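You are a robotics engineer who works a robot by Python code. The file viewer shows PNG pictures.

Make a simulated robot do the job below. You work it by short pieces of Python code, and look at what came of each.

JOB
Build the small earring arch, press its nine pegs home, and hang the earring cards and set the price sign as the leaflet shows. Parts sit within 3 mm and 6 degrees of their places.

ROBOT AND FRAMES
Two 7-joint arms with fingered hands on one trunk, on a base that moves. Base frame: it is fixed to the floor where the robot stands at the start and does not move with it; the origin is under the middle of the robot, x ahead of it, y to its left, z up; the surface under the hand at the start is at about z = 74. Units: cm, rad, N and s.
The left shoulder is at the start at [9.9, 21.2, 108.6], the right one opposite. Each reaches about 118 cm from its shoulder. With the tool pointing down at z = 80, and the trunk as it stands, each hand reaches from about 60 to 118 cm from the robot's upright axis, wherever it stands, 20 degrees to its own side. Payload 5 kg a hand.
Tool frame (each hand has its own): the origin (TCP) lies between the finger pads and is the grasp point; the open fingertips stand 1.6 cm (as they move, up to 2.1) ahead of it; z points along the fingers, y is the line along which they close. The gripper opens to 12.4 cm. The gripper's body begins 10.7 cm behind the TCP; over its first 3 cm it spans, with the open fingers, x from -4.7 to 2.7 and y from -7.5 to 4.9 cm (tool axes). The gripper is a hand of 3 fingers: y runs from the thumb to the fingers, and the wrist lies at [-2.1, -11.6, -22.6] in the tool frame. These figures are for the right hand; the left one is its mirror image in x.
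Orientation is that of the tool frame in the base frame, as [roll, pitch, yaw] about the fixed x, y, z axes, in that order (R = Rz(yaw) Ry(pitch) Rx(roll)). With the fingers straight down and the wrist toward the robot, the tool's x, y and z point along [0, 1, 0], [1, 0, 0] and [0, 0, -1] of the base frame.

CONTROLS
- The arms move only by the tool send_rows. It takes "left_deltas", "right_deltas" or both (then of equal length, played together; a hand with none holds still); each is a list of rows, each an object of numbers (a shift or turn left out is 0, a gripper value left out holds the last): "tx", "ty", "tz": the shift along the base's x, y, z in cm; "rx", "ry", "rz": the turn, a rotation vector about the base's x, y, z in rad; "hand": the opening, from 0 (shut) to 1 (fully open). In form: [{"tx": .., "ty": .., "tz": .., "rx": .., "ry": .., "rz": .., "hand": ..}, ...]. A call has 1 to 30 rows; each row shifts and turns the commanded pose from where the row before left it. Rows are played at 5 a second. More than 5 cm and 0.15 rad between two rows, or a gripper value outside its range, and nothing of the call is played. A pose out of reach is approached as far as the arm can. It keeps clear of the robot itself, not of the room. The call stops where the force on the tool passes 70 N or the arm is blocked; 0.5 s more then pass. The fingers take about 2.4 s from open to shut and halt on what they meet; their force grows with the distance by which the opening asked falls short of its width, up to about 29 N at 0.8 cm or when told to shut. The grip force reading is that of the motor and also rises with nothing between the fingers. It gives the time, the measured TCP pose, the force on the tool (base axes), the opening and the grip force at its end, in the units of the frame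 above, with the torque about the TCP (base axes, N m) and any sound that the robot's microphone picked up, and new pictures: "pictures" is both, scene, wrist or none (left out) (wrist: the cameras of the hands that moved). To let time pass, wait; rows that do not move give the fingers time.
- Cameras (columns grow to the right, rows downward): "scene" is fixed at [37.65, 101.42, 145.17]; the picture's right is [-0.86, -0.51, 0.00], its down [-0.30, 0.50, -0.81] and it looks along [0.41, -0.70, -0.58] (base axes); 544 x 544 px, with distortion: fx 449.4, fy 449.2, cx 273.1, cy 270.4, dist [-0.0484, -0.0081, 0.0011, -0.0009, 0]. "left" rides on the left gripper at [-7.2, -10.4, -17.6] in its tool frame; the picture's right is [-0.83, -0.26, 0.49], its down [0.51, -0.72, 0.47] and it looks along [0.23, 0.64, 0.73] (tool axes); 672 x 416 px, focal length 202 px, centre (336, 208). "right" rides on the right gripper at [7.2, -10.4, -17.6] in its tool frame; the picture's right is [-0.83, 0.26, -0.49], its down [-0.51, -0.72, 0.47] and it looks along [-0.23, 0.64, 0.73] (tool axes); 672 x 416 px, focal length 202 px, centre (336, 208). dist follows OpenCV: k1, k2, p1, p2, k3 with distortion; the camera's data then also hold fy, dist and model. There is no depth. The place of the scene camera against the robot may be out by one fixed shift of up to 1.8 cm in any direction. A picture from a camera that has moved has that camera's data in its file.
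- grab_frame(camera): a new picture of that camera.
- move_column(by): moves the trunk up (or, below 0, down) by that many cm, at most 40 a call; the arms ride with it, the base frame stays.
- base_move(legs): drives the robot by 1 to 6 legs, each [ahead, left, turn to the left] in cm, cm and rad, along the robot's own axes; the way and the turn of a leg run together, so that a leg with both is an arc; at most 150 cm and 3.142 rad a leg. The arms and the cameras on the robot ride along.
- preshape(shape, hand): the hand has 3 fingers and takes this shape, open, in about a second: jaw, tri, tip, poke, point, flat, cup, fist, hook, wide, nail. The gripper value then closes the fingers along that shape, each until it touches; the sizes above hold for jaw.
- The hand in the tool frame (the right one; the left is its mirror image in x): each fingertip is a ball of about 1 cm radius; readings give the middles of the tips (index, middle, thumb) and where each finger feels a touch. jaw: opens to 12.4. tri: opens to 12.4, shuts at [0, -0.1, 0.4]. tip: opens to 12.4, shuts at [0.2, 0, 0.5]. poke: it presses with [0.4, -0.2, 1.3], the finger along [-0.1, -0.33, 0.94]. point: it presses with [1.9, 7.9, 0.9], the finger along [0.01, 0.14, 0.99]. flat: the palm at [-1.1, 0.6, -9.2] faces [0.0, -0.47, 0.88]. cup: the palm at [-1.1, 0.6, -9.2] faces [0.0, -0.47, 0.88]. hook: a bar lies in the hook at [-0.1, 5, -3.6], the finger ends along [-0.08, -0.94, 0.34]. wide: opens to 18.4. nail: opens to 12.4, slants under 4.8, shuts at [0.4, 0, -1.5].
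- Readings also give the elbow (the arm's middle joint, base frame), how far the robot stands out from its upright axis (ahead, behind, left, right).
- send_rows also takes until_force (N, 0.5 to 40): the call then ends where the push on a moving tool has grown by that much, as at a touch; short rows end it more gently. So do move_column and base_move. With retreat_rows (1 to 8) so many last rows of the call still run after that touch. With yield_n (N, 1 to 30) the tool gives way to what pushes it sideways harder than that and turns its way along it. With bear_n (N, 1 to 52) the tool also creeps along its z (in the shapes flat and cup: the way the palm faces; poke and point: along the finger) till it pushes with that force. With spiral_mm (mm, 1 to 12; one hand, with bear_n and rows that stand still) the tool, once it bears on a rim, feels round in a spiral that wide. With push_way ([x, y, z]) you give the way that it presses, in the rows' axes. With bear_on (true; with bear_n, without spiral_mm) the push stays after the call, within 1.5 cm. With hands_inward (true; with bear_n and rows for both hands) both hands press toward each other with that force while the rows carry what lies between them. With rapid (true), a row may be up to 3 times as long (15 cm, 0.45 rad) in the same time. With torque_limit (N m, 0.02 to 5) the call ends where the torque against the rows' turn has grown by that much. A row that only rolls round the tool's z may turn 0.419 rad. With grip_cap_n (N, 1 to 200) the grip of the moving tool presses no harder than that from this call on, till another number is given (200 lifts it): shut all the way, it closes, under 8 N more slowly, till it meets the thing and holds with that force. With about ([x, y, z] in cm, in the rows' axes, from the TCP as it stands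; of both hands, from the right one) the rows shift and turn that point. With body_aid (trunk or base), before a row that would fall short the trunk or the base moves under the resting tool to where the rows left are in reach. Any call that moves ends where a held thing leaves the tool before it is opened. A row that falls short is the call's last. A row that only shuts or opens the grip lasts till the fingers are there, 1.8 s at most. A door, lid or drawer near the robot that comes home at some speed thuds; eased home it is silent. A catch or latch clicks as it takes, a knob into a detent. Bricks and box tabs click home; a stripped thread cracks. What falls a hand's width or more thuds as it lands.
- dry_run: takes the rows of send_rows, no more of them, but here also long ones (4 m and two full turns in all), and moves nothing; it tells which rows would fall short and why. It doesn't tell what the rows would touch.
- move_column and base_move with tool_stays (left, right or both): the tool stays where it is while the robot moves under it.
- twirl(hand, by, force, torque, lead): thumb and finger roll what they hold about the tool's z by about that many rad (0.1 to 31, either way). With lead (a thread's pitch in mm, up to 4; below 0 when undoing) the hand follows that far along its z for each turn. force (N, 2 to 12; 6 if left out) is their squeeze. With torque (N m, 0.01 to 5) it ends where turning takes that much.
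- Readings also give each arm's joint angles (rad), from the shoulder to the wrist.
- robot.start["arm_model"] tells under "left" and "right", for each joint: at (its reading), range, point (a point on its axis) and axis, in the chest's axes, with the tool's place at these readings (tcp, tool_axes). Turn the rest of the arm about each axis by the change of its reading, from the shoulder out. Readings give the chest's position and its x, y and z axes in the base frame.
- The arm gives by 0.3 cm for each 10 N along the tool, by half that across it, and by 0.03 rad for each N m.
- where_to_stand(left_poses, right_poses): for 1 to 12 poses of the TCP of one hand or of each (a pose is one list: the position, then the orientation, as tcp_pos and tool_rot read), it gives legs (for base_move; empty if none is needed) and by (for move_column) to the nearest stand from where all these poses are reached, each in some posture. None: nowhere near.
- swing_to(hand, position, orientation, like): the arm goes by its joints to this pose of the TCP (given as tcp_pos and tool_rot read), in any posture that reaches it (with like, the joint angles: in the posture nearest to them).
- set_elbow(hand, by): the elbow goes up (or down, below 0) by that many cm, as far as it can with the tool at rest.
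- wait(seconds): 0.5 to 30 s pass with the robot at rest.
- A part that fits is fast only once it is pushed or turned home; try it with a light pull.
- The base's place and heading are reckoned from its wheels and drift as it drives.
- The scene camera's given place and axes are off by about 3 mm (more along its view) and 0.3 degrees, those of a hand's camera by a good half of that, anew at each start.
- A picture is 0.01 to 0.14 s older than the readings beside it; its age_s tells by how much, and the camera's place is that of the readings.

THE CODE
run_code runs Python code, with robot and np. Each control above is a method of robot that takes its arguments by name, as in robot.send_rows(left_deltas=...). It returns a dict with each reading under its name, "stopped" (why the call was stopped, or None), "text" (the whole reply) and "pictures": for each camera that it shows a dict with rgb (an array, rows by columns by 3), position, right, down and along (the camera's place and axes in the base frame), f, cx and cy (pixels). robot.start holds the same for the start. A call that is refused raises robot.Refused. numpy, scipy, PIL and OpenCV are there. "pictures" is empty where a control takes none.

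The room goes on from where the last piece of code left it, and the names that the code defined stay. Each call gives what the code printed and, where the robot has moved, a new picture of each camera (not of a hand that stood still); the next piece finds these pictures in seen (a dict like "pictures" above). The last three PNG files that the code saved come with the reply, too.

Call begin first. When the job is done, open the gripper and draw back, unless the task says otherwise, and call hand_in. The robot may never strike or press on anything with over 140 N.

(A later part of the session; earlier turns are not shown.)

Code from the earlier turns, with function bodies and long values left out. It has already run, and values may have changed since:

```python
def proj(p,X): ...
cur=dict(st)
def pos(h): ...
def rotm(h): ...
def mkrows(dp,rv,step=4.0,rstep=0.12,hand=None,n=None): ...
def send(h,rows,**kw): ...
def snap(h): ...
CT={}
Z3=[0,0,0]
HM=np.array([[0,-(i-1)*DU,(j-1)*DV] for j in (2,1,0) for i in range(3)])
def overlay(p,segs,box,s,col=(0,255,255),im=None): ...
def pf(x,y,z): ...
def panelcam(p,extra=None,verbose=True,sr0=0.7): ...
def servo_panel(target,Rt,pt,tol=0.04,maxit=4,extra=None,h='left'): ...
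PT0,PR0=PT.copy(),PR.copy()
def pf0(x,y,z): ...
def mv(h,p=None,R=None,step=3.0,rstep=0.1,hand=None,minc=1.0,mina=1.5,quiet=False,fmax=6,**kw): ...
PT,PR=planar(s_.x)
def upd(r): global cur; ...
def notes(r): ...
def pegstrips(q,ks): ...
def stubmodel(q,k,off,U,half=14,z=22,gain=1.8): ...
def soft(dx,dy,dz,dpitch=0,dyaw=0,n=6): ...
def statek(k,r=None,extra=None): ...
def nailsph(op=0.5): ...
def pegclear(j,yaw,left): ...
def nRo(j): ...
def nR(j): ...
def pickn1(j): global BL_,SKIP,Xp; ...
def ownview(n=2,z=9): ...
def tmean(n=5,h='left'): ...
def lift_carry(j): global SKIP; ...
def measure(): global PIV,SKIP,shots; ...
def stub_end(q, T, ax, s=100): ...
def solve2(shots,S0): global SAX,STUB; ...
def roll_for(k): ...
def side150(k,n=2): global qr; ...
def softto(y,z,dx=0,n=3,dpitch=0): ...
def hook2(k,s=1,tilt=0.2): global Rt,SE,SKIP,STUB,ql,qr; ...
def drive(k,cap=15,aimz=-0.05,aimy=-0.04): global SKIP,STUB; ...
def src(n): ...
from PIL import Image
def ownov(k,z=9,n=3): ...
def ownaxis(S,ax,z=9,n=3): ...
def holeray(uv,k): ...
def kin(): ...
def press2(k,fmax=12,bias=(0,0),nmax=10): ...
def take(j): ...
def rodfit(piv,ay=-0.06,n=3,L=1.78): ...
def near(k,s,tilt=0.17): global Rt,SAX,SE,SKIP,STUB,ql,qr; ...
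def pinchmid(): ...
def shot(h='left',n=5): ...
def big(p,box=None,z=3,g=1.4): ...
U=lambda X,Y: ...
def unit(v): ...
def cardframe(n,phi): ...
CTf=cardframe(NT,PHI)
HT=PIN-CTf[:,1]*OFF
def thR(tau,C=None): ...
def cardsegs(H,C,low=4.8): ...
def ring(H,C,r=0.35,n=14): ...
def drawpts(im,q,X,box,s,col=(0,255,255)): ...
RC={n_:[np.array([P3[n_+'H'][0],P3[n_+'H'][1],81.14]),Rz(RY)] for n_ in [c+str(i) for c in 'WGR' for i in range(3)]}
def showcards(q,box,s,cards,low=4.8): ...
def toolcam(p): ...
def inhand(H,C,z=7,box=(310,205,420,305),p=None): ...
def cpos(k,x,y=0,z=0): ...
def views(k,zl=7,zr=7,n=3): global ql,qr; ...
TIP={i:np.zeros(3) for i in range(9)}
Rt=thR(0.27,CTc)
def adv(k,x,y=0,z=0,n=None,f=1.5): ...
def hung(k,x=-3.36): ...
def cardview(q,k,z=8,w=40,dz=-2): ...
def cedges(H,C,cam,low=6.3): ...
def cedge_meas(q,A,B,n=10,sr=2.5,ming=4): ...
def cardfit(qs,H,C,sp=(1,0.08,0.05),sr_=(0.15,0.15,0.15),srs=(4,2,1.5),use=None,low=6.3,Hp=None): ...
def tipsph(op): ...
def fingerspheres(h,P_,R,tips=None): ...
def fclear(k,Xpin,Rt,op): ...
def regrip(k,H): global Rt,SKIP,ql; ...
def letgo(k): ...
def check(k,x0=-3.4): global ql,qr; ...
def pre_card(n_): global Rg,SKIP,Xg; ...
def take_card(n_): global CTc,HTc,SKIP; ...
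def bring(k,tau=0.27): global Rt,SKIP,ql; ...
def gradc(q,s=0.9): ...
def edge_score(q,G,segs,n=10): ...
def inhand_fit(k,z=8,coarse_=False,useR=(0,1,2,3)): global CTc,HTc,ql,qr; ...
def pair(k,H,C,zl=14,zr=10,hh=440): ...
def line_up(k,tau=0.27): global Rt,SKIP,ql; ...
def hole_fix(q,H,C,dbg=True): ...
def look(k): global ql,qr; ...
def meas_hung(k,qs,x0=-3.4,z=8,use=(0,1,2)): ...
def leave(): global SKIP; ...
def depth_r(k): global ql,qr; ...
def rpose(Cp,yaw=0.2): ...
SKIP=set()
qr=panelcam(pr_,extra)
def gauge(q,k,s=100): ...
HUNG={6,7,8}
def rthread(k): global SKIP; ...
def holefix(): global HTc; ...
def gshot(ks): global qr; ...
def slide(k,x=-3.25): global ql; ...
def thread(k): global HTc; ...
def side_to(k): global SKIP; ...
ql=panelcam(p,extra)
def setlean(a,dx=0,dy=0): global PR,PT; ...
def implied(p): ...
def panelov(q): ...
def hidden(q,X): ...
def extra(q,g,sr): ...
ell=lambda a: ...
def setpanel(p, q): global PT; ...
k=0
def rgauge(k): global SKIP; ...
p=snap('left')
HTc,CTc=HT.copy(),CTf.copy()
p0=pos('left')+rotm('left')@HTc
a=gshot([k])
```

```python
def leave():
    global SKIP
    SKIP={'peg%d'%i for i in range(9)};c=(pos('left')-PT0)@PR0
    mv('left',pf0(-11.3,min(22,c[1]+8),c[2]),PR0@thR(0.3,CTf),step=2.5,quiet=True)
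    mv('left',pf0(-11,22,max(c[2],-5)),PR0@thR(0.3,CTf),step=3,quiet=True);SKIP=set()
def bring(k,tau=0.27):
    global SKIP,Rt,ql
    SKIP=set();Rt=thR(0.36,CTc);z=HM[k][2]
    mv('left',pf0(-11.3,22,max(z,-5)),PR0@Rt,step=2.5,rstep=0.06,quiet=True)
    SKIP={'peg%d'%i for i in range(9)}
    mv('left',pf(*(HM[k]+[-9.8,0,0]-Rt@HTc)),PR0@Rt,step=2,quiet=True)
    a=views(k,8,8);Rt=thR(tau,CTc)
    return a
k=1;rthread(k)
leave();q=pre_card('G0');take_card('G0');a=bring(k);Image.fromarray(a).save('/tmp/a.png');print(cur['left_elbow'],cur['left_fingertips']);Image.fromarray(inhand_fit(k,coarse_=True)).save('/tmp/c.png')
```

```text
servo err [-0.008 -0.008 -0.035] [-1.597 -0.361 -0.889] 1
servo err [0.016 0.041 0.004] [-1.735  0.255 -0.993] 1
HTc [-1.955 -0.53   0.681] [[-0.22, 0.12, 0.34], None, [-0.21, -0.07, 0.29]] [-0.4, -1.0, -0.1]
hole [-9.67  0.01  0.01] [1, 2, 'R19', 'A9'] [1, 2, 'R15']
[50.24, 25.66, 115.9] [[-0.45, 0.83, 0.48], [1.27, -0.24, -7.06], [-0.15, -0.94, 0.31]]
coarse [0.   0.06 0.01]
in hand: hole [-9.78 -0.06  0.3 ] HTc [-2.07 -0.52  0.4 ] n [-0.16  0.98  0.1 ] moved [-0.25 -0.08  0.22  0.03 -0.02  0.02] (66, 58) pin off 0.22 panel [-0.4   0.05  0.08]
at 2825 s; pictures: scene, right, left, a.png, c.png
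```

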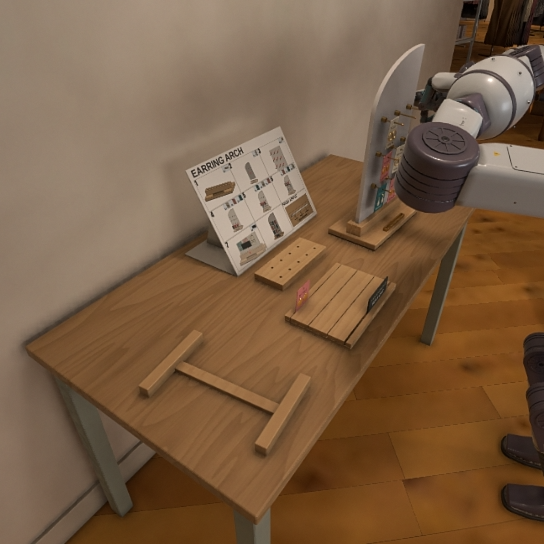

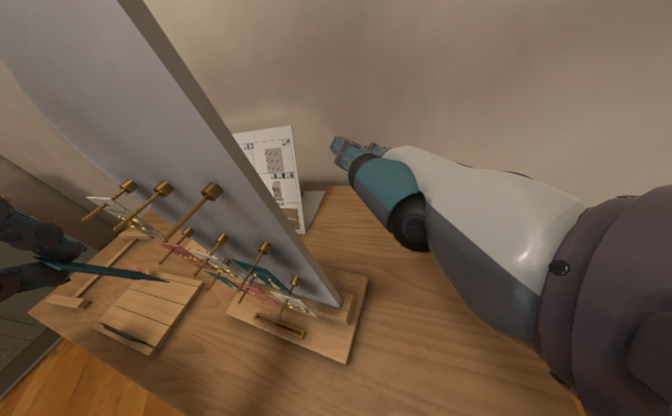

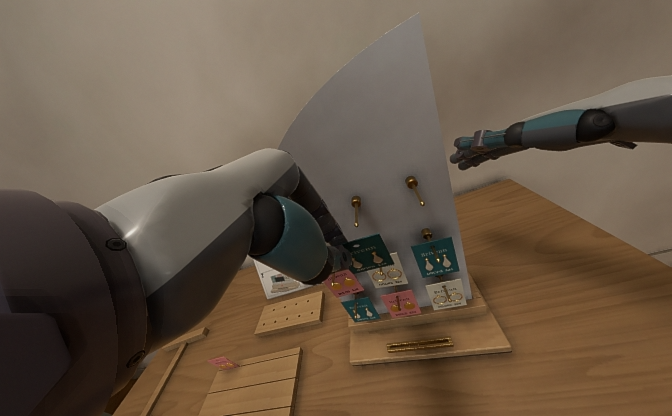

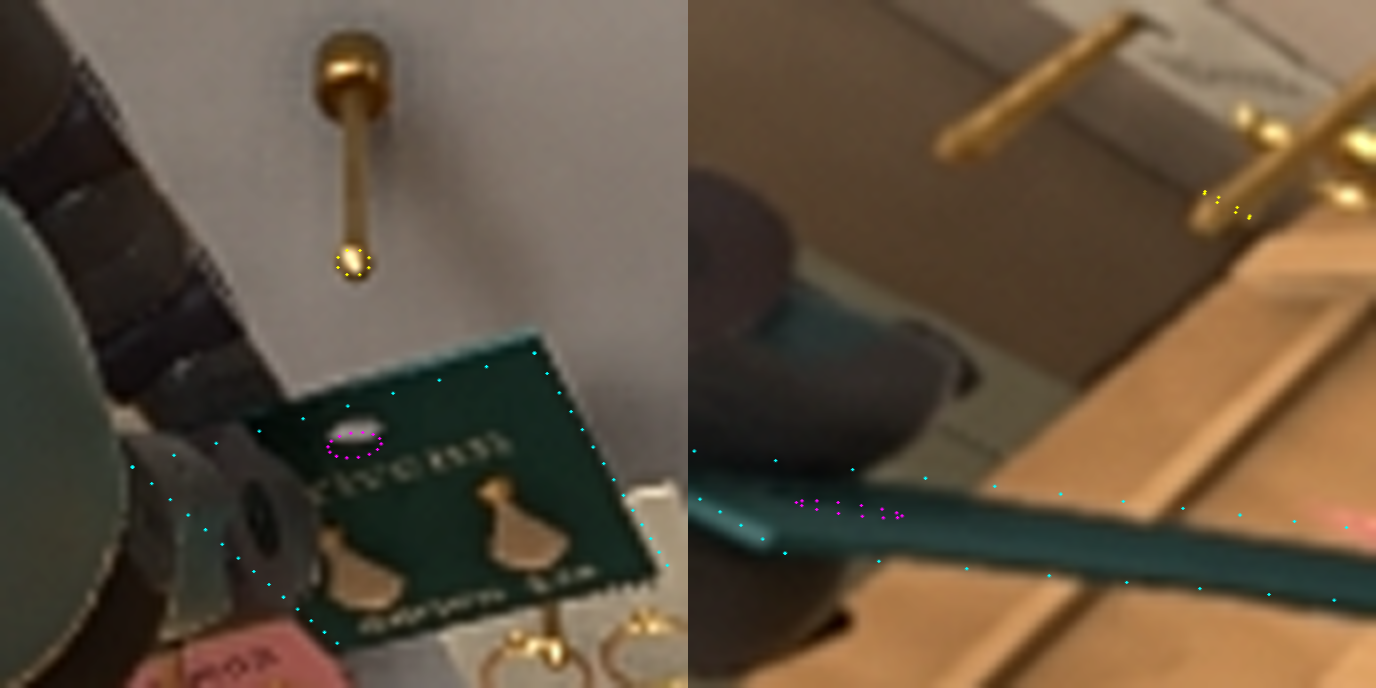

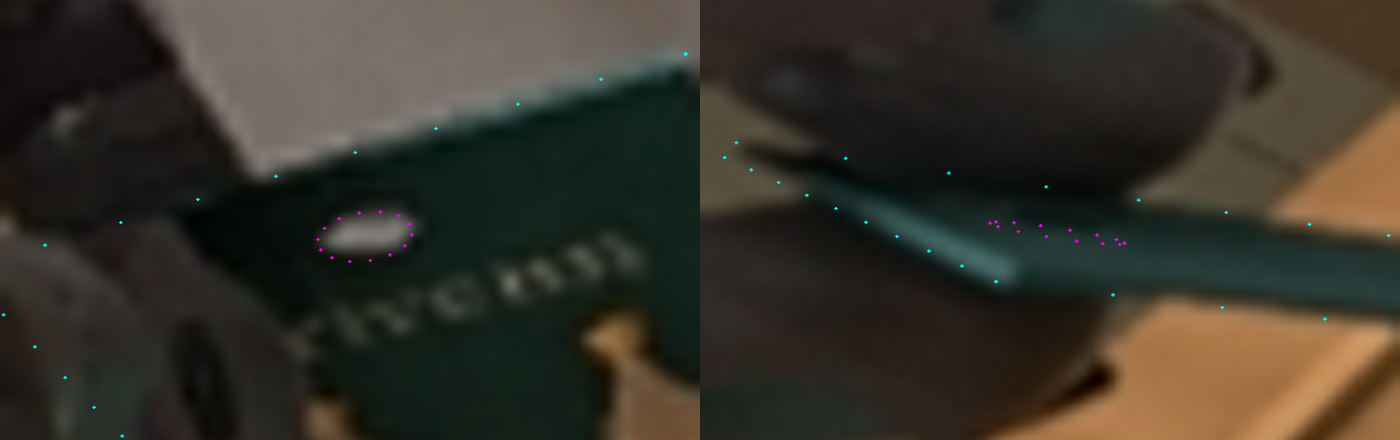

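```python
def onpinch(off=0.04):
    global HTc
    tp=np.array(cur['left_fingertips']);pin=(tp[0]+tp[2])/2+[0,0.05,0];n=CTc[:,0];rayt=unit(HTc-CT['left'][0]);HTc=HTc+rayt*((pin-HTc)@n-off)/(rayt@n);print('on pinch',HTc.round(2))
def thread2(k):
    global HTc,CTc,Rt,SKIP,ql
    holefix();onpinch();HTc=HTc+unit(HTc-CT['left'][0])*(0.7-HTc[2])*0.5
    Rt=thR(0.27,CTc);SKIP={'panel'}|{'peg%d'%i for i in range(9)}
    mv('left',pf(*(HM[k]+TIP[k]+[-7.1,0,0]-Rt@HTc)),PR@Rt,step=1.2,rstep=0.04,quiet=True)
    ql=servo_panel(HM[k]+TIP[k]+[-6.7,0,0],Rt,HTc,extra=extra,tol=0.06,maxit=3);look(k);holefix()
    r=adv(k,-6.35);b=look(k);r=adv(k,-5.55);c=look(k);return np.vstack([b,c])
TIP[1]=np.array([0,0.0,0.0]);Image.fromarray(thread2(k)).save('/tmp/a.png')
```

```text
hole off [-0.05  0.03] contrast 83.0
HTc [-2.12 -0.53  0.38] [-9.78 -0.11  0.33]
on pinch [-2.03 -0.36  0.69]
servo err [-0.042  0.033 -0.021] [-2.6  1.5 -5.1] 2 sd [0.055 0.036 0.042]
hole [-6.66 -0.03  0.02] panel [-0.49 -0.    0.16] F [-0.5, 0.4, 0.3]
hole off [ 0.05 -0.02] contrast 66.0
HTc [-1.98 -0.35  0.7 ] [-6.65  0.02  0.01]
hole [-6.31 -0.   -0.03] panel [-0.48 -0.04  0.04] F [-0.3, 0.4, 0.5]
hole [-6.01 -0.01  0.11] panel [-0.03 -0.02  0.03] F [-0.5, 0.7, -0.8]
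at 2833 s; pictures: scene, left, a.png
```

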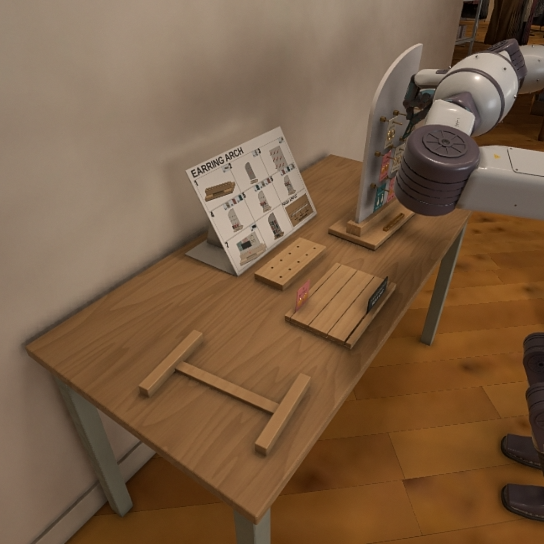

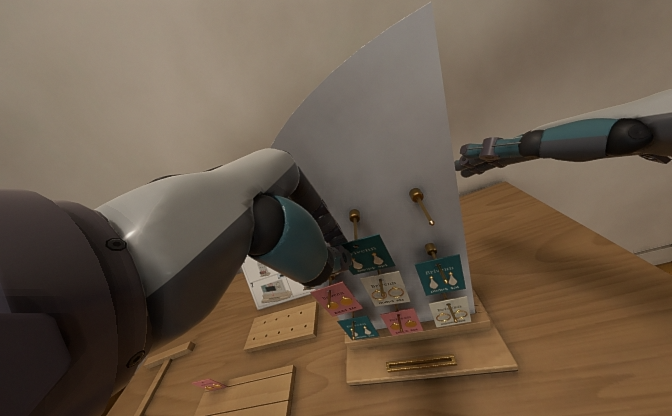

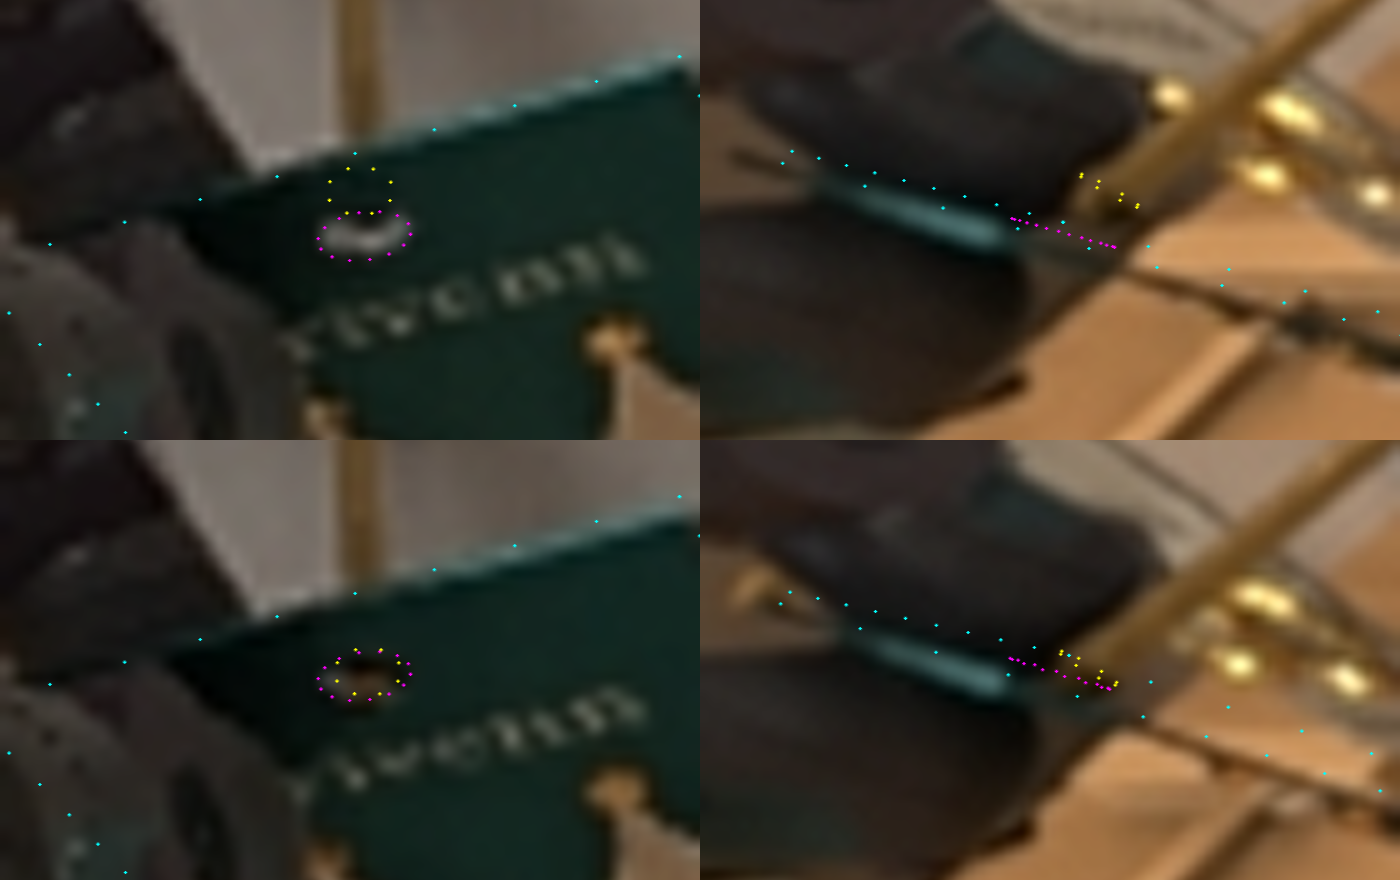

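```python
ims=[]
for dz in (-0.13,-0.12):
    r=send('left',mkrows(PR@np.array([0,0,dz]),Z3,n=4)+[{},{}]);notes(r);ims.append(look(k))
Image.fromarray(np.vstack(ims)).save('/tmp/a.png')
```

```text
hole [-5.97 -0.01 -0.01] panel [-0.2   0.08  0.1 ] F [-0.6, 0.9, 0.1]
hole [-5.71 -0.09 -0.14] panel [-0.29  0.01  0.08] F [-0.8, -0.2, 0.3]
at 2837 s; pictures: scene, a.png
```

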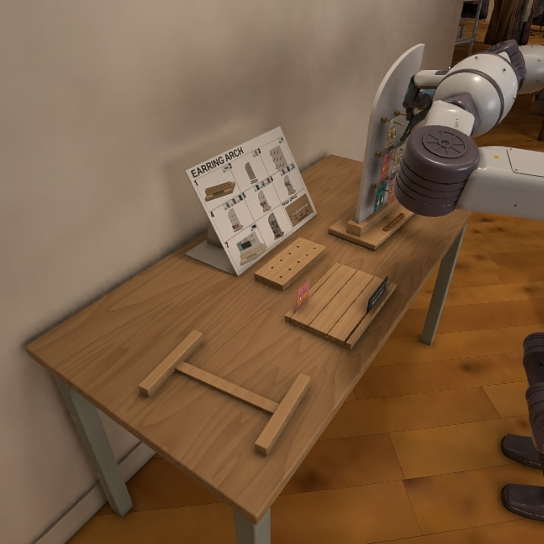

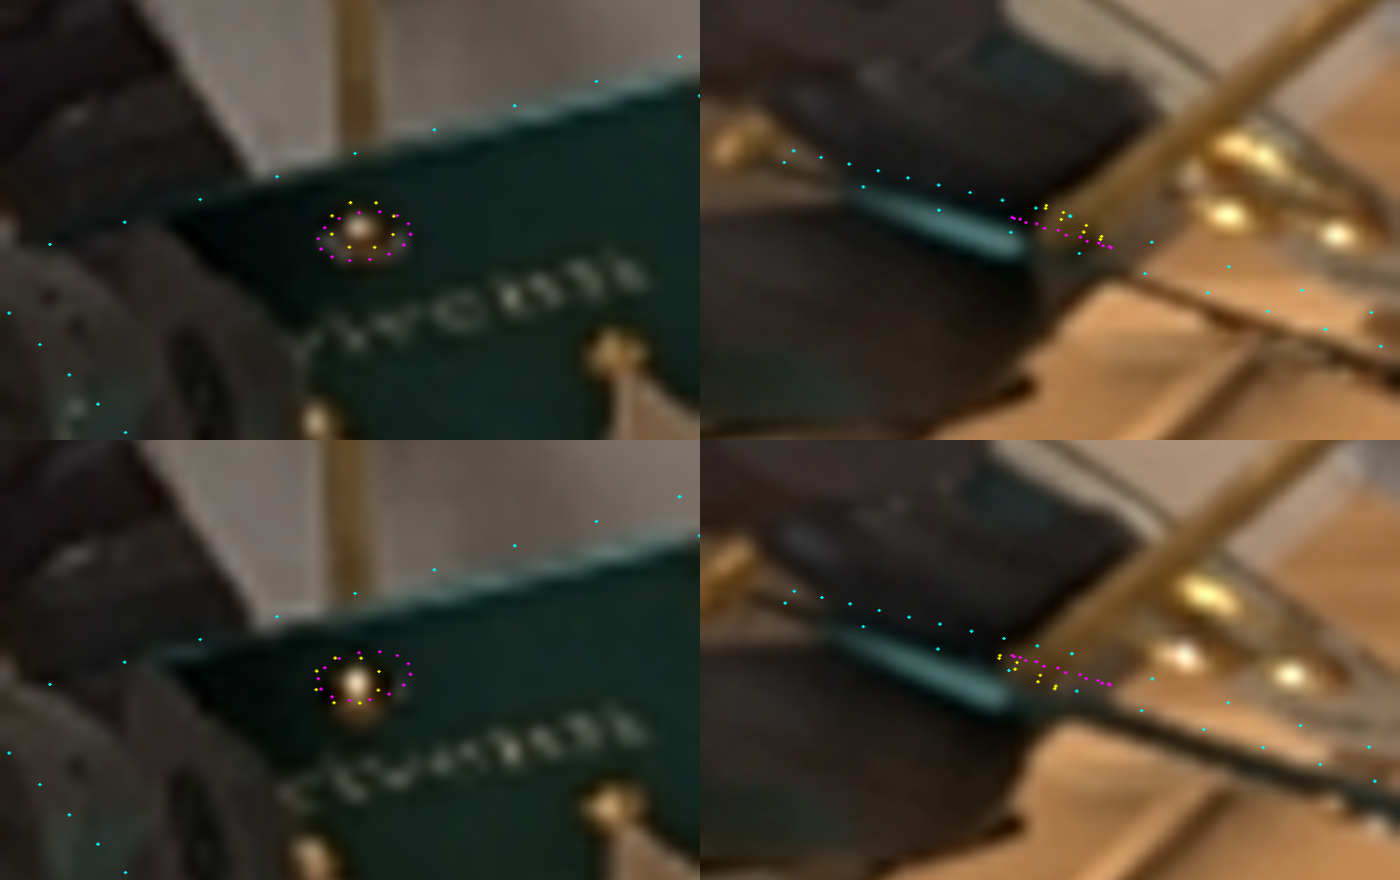

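```python
tmean(3);p=shot('left',8);a=big(p,(335,225,380,265),16,2.6);pr_=shot('right',8);u,v=proj(qr,HM[k]+[-5.9,0,0])[0].astype(int);b=big(pr_,(u-25,v-20,u+20,v+20),16,2.4)
Image.fromarray(np.hstack([a,b])).save('/tmp/a.png')
```

```text
2838 [[-0.21, -0.01, 0.41], [-0.2, -0.15, 0.4]] 3 0.06 5.8 [-0.38, 0.66, 0.53] [-0.04, -0.92, 0.35]
at 2839 s; pictures: scene, a.png
```

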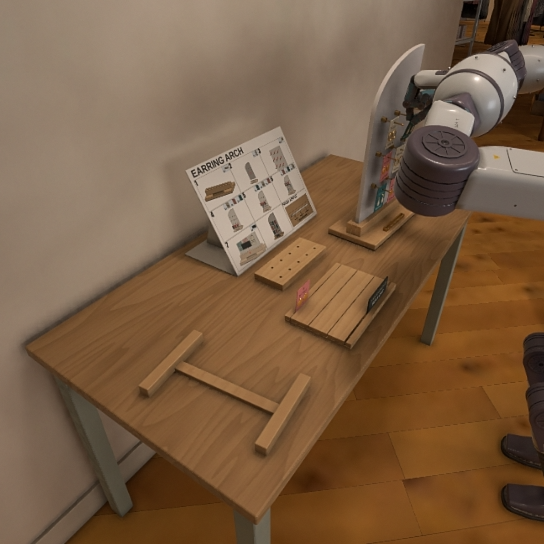

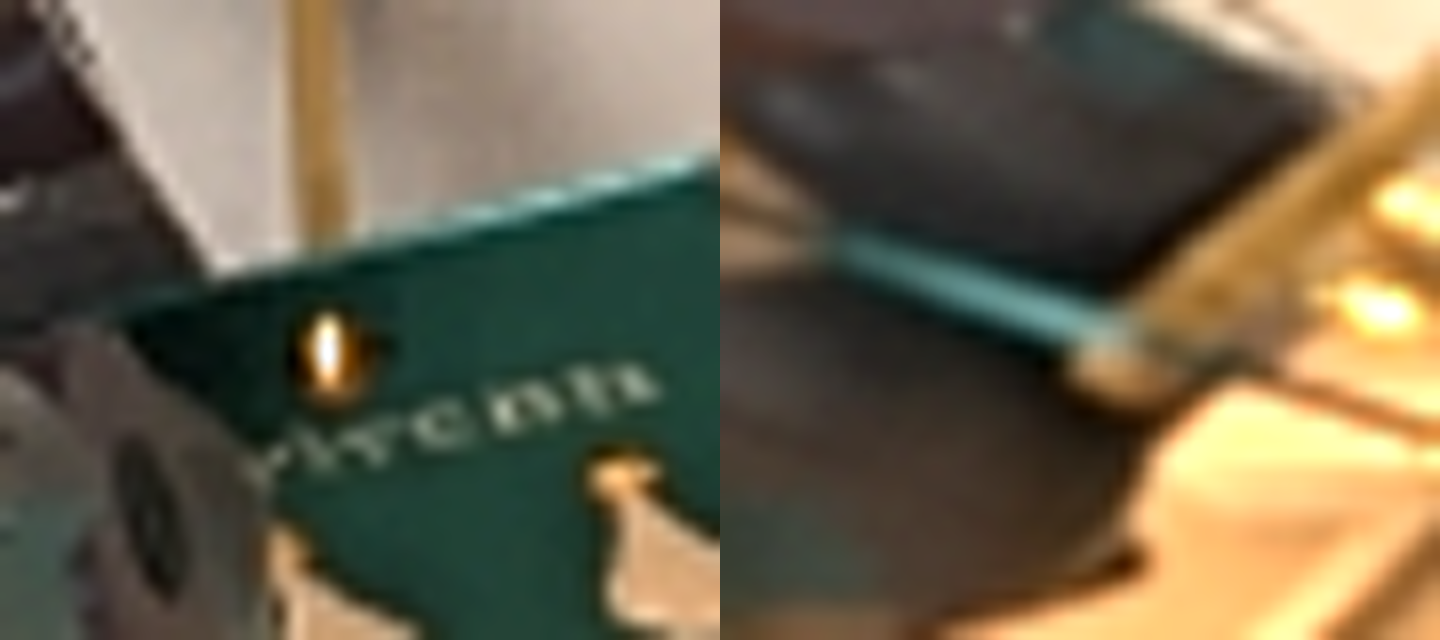

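```python
HTc=HTc-unit(HTc-CT['left'][0])*0.17;a=look(k);b=slide(k,-3.3)
Image.fromarray(a).save('/tmp/a.png');Image.fromarray(b).save('/tmp/b.png');tmean(2)
```

```text
hole [-5.73 -0.13 -0.03] panel [-0.38  0.01  0.08] F [0.2, 0.5, -0.6]
left says [-3.36  0.03  0.01] [2, 'R10', 'A6']
2847 [[-0.22, 0.06, 0.39], [-0.18, -0.1, 0.36]] 2 0.06 6.5 [-0.38, 0.66, 0.53] [-0.04, -0.92, 0.35]
at 2847 s; pictures: scene, right, left, a.png, b.png
```

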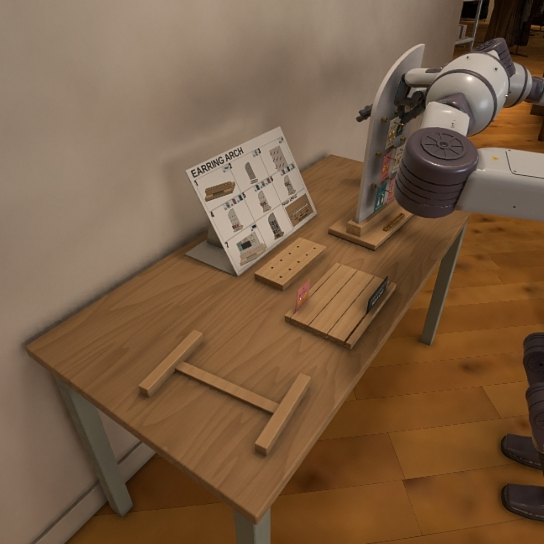

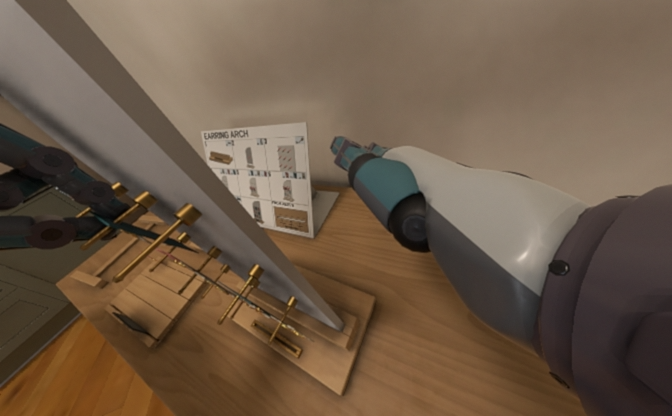

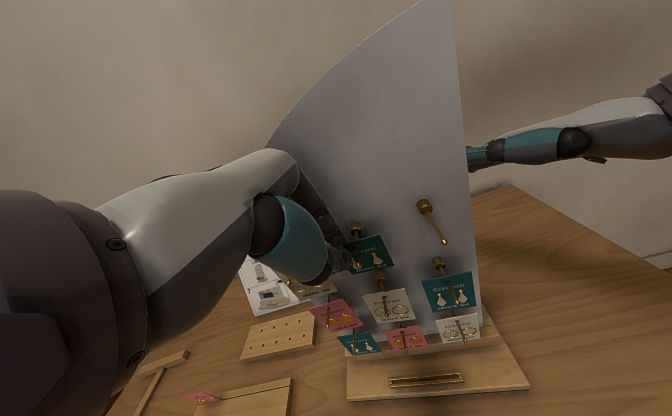

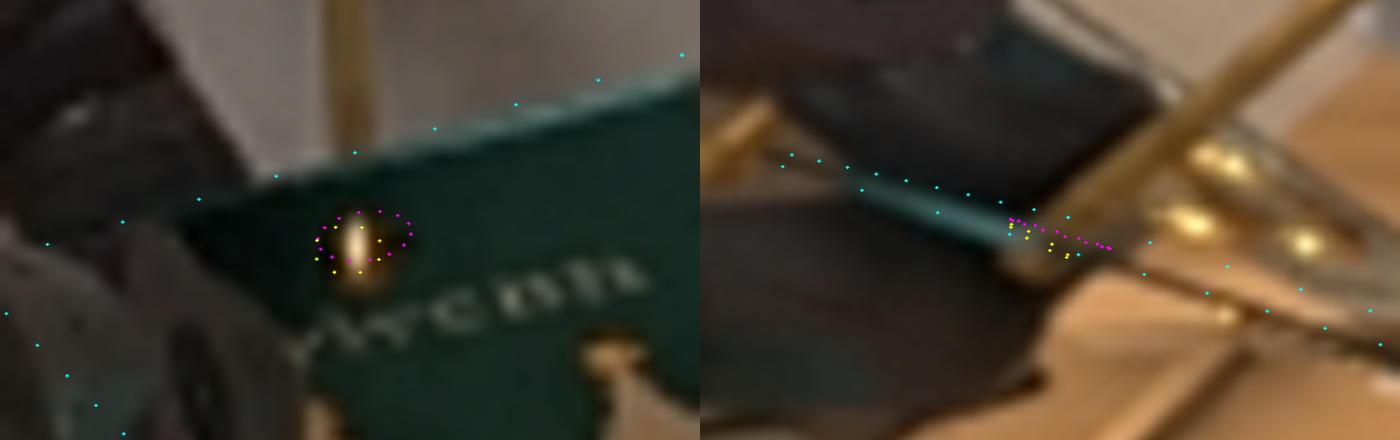

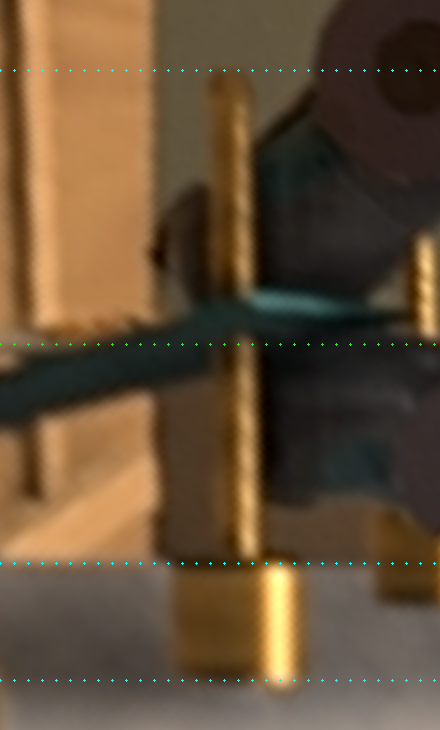

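```python
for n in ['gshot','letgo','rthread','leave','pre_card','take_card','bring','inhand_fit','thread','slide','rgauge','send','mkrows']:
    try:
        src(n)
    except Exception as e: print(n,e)
print(pos('left'),pos('right'),HUNG,HTc)
```

```text
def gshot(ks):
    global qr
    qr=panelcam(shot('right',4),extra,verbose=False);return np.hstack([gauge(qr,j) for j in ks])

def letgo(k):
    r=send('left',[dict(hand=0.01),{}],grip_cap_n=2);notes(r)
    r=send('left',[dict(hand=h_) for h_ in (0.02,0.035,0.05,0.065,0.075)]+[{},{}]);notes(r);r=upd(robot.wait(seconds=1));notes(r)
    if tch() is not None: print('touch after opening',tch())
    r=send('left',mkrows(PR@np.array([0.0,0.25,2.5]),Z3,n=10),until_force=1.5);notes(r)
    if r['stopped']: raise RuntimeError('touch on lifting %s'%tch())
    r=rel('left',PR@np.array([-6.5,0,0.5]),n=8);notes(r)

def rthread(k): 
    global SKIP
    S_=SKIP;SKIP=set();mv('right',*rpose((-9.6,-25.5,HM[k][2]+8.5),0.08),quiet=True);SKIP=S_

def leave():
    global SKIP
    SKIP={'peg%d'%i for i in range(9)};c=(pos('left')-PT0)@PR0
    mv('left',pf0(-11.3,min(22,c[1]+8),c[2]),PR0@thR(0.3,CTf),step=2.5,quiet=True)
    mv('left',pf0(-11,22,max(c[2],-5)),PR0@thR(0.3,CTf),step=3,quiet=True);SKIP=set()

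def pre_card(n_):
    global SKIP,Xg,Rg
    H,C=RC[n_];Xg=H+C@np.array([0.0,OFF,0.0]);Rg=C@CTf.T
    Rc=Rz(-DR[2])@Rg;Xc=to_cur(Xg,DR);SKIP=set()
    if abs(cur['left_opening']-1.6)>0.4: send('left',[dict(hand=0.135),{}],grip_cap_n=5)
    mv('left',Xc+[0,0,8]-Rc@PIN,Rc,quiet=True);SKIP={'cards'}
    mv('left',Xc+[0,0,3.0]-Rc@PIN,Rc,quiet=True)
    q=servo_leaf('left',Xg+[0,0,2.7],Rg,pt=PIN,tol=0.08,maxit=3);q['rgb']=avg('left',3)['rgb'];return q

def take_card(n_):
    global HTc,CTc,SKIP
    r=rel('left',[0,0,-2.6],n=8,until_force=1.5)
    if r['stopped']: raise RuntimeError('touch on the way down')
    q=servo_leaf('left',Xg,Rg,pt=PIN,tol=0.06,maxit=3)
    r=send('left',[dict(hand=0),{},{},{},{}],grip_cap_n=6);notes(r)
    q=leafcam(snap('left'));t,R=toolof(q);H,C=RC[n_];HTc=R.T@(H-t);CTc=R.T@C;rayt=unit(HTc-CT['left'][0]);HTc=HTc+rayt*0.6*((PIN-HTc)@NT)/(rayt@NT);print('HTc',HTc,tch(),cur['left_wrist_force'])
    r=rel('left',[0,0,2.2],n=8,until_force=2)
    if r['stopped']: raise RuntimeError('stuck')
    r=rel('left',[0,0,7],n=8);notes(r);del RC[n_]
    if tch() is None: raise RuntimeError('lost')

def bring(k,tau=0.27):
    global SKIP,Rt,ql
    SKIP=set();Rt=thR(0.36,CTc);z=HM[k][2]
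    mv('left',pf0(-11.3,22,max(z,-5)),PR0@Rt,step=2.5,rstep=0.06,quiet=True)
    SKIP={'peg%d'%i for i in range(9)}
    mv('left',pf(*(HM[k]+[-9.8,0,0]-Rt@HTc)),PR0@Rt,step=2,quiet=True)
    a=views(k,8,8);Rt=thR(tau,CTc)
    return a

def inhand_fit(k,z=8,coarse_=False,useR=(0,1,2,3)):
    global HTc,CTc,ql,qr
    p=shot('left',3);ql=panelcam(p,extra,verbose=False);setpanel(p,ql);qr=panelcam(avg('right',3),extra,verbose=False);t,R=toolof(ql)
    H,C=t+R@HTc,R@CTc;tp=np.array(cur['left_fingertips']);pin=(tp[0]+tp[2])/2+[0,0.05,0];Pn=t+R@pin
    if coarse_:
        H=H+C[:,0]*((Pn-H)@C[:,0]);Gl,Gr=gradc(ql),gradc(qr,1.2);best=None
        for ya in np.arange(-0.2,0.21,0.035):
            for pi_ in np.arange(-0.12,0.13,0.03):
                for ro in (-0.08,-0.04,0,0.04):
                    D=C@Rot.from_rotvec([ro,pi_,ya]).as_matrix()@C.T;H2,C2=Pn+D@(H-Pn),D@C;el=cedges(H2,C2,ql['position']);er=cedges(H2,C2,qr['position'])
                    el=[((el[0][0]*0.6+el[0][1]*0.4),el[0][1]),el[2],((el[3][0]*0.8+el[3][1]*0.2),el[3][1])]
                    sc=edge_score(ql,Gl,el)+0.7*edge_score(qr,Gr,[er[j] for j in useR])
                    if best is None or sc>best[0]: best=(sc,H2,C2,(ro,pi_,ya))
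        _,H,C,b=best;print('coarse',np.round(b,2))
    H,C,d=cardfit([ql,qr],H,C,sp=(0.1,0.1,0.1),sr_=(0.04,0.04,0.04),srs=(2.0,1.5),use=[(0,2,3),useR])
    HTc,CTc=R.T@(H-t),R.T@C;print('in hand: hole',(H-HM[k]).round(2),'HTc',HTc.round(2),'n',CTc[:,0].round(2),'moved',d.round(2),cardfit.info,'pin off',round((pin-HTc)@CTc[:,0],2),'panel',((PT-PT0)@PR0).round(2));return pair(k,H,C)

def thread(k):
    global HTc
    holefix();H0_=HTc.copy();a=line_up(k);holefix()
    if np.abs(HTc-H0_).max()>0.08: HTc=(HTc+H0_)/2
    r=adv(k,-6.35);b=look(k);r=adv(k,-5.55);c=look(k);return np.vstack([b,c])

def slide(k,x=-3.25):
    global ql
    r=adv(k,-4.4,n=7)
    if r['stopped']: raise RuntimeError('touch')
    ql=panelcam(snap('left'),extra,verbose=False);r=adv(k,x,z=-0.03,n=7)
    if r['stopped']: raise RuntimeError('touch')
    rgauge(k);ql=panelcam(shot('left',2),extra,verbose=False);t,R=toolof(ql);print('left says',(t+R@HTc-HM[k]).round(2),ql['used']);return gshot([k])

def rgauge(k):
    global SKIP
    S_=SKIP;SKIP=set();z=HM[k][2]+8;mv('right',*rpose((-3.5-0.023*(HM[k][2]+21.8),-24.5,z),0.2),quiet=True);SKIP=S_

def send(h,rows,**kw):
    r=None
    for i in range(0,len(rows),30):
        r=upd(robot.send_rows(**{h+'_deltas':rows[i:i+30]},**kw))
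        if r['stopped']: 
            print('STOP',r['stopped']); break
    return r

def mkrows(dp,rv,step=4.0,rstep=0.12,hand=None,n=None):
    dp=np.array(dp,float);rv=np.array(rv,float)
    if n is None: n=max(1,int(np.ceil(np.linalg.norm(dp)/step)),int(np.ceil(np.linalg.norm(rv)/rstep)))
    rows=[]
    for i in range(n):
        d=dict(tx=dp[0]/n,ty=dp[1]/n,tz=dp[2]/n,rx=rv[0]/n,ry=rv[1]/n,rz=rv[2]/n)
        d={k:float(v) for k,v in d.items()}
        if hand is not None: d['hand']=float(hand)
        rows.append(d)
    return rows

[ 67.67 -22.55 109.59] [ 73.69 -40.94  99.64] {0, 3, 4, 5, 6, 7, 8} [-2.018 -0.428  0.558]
at 2847 s; pictures: none, as the robot has not moved
```

```python
k=1
r=send('left',mkrows(PR@np.array([0.17,0,0]),np.array([0,0,0.025]),n=4)+[{},{}],about=(rotm('left')@HTc).tolist());notes(r)
from PIL import Image
Image.fromarray(gshot([k])).save('/tmp/a.png')
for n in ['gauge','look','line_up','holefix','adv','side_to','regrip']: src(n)
```

```text
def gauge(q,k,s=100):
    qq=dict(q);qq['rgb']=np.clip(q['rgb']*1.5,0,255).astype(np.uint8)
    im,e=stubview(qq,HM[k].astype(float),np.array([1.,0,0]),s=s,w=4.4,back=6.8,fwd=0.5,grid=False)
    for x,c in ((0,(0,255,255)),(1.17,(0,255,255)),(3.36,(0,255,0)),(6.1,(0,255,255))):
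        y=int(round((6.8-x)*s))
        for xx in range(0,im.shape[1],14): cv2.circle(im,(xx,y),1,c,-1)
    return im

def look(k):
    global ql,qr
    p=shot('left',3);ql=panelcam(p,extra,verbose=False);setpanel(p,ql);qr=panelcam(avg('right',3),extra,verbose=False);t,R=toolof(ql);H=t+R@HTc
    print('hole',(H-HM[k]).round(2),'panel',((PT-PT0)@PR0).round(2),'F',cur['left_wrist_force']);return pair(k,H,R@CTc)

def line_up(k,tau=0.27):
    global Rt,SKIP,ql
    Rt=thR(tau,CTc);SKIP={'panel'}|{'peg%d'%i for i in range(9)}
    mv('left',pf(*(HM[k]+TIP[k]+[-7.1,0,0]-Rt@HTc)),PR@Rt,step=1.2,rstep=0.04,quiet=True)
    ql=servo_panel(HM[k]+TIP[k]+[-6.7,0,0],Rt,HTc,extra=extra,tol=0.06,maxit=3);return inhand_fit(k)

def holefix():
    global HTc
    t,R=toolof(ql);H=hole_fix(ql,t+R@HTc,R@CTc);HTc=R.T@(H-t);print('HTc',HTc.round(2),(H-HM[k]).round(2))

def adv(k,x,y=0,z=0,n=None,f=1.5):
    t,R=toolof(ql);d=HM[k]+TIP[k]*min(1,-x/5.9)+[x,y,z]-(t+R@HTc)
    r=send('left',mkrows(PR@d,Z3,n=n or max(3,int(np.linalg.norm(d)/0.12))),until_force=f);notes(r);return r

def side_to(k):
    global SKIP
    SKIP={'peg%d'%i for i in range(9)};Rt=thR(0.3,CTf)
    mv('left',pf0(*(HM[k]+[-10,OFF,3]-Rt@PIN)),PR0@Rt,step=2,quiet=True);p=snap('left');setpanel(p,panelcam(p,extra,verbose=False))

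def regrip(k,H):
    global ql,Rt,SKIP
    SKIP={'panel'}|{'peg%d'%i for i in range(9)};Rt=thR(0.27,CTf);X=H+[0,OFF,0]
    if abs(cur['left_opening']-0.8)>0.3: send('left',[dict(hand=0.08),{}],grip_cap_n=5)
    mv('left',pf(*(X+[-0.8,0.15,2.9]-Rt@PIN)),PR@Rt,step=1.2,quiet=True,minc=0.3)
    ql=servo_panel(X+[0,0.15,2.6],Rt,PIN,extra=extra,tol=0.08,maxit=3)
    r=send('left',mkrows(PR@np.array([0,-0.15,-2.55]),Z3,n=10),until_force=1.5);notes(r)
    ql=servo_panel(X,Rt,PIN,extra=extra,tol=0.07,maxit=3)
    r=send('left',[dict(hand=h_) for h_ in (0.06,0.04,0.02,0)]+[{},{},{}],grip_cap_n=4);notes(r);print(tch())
at 2849 s; pictures: scene, a.png
```

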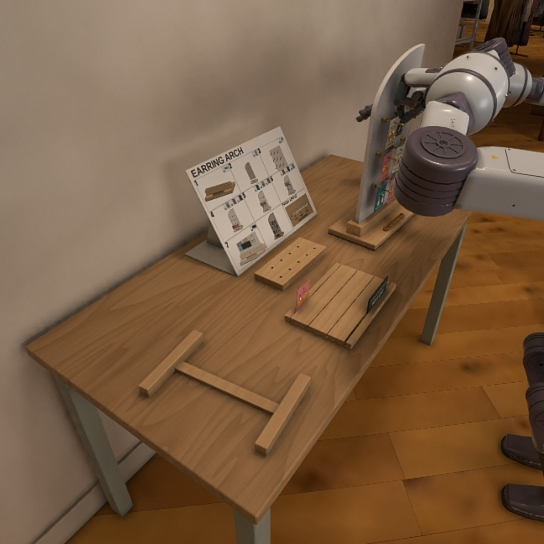

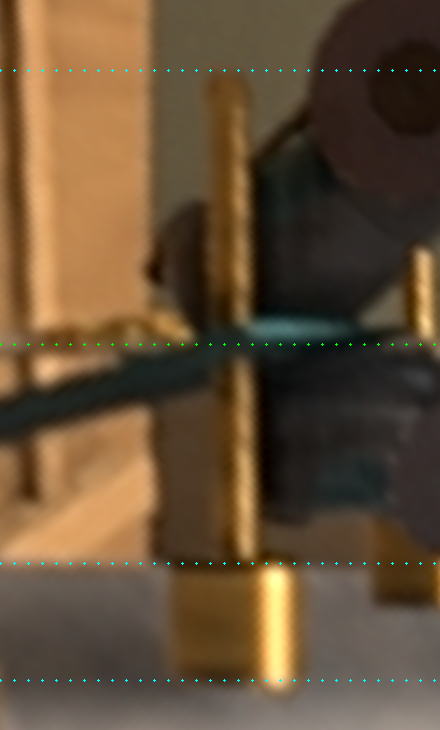

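```python
letgo(k);HUNG.add(k)
Image.fromarray(gshot([k,0,4])).save('/tmp/a.png')
```

```text
at 2858 s; pictures: scene, left, a.png
```

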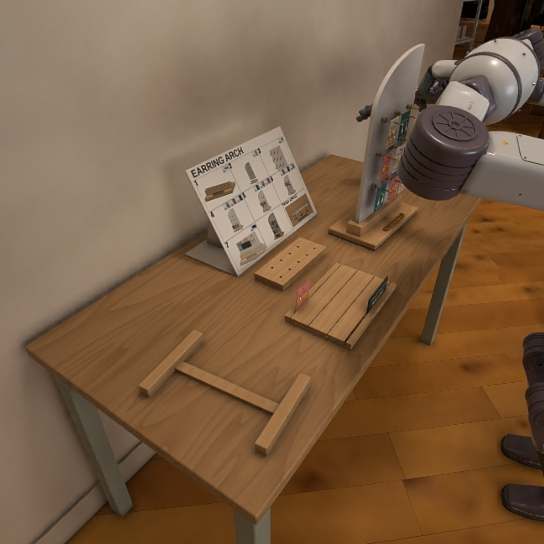

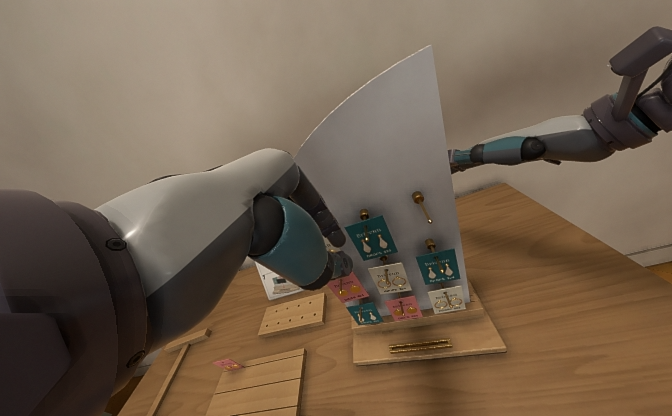

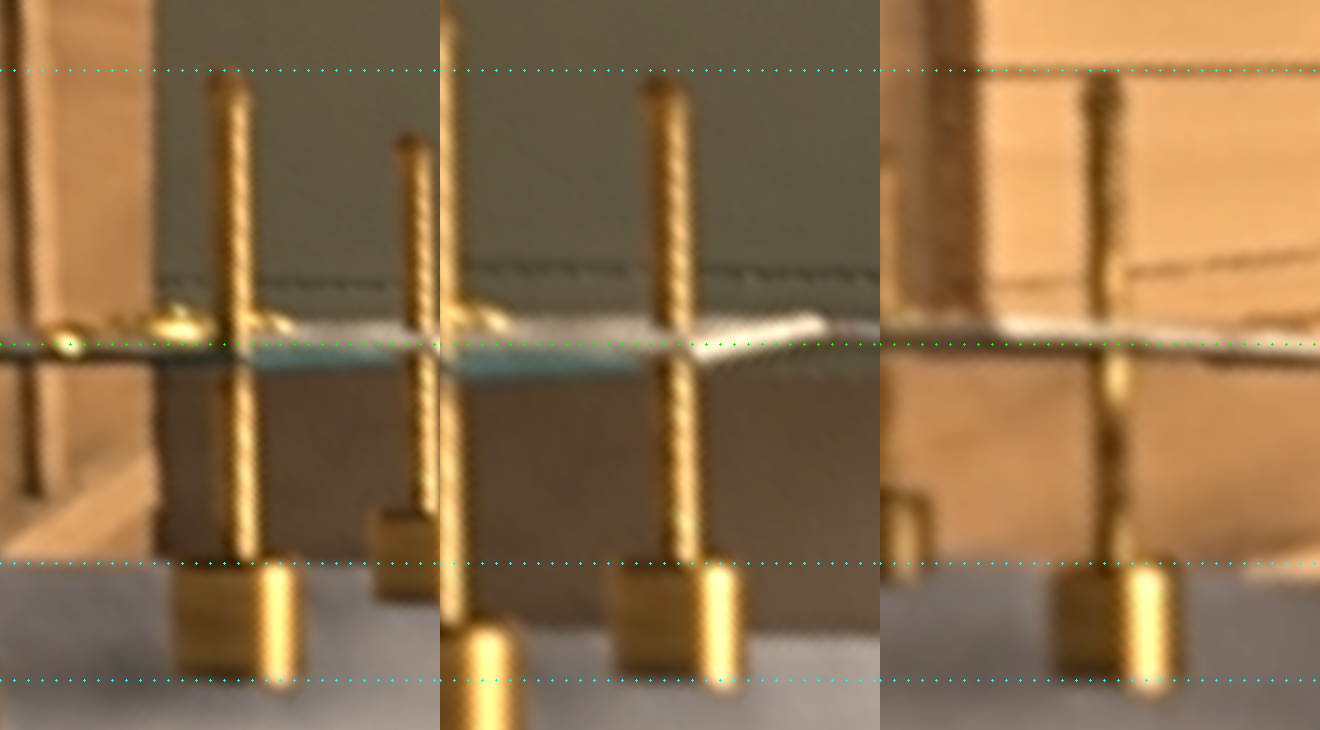

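```python
k=2;rthread(k);leave();print(RC.keys());q=pre_card('R0')
H,C=RC['R0']
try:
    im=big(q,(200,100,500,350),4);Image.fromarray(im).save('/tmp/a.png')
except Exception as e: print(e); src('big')
```

```text
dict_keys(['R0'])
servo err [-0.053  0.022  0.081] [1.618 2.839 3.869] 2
at 2871 s; pictures: scene, right, left, a.png
```

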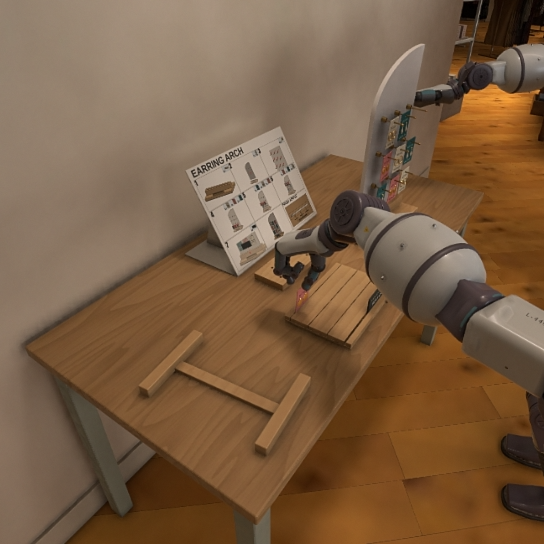

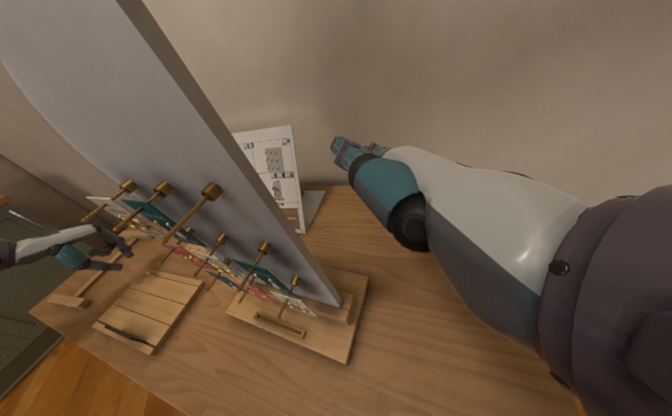

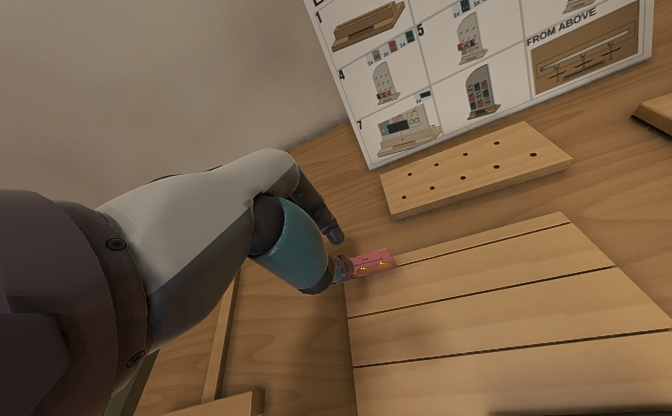

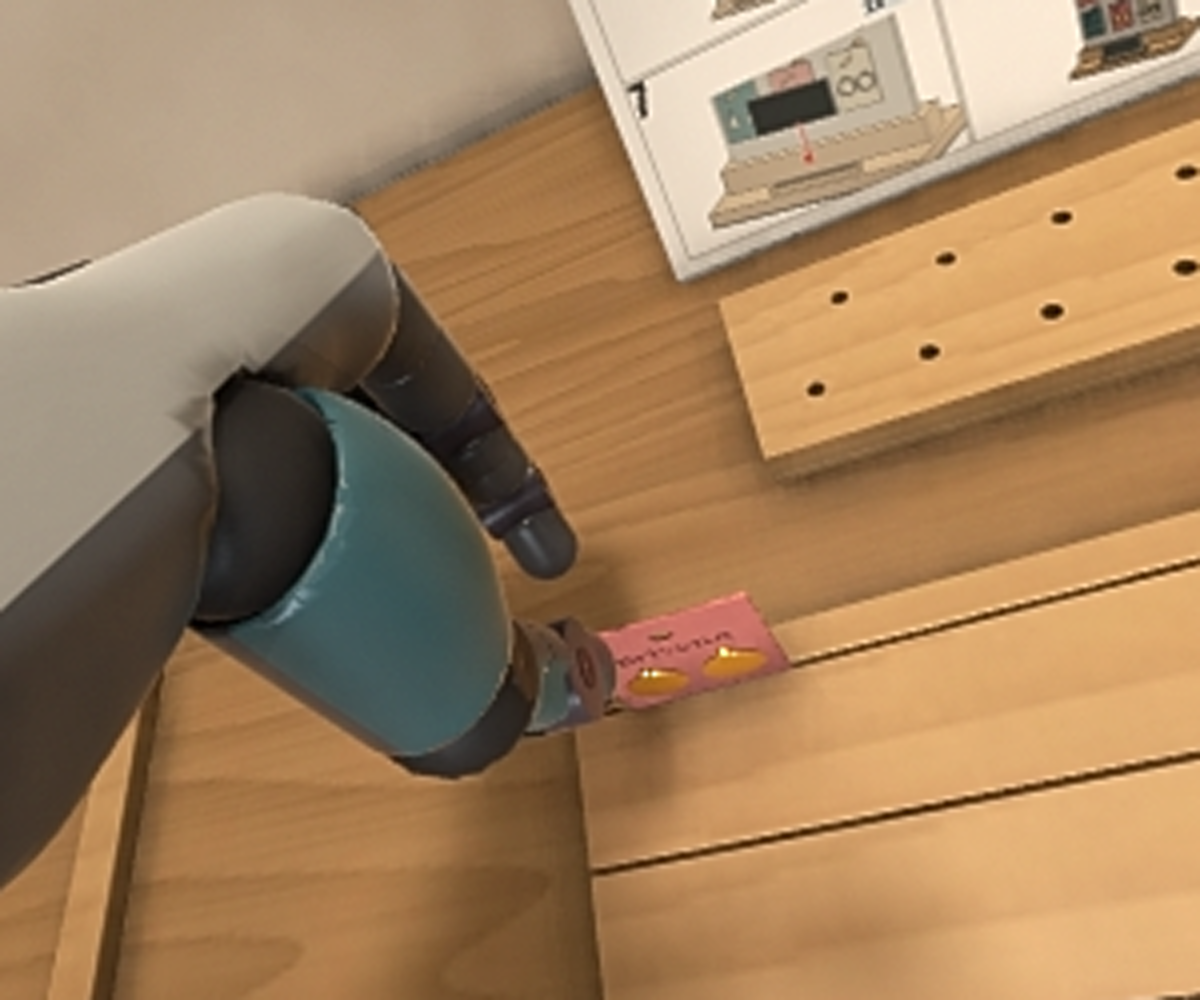

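```python
H,C=RC['R0']
box=(320,220,420,300);im=big(q,box,10);overlay(q,cedges(H,C,q['position'],low=5.2),box,10,im=im);drawpts(im,q,ring(H,C),box,10,(255,0,255));Image.fromarray(im).save('/tmp/a.png')
```

```text
at 2871 s; pictures: a.png
```

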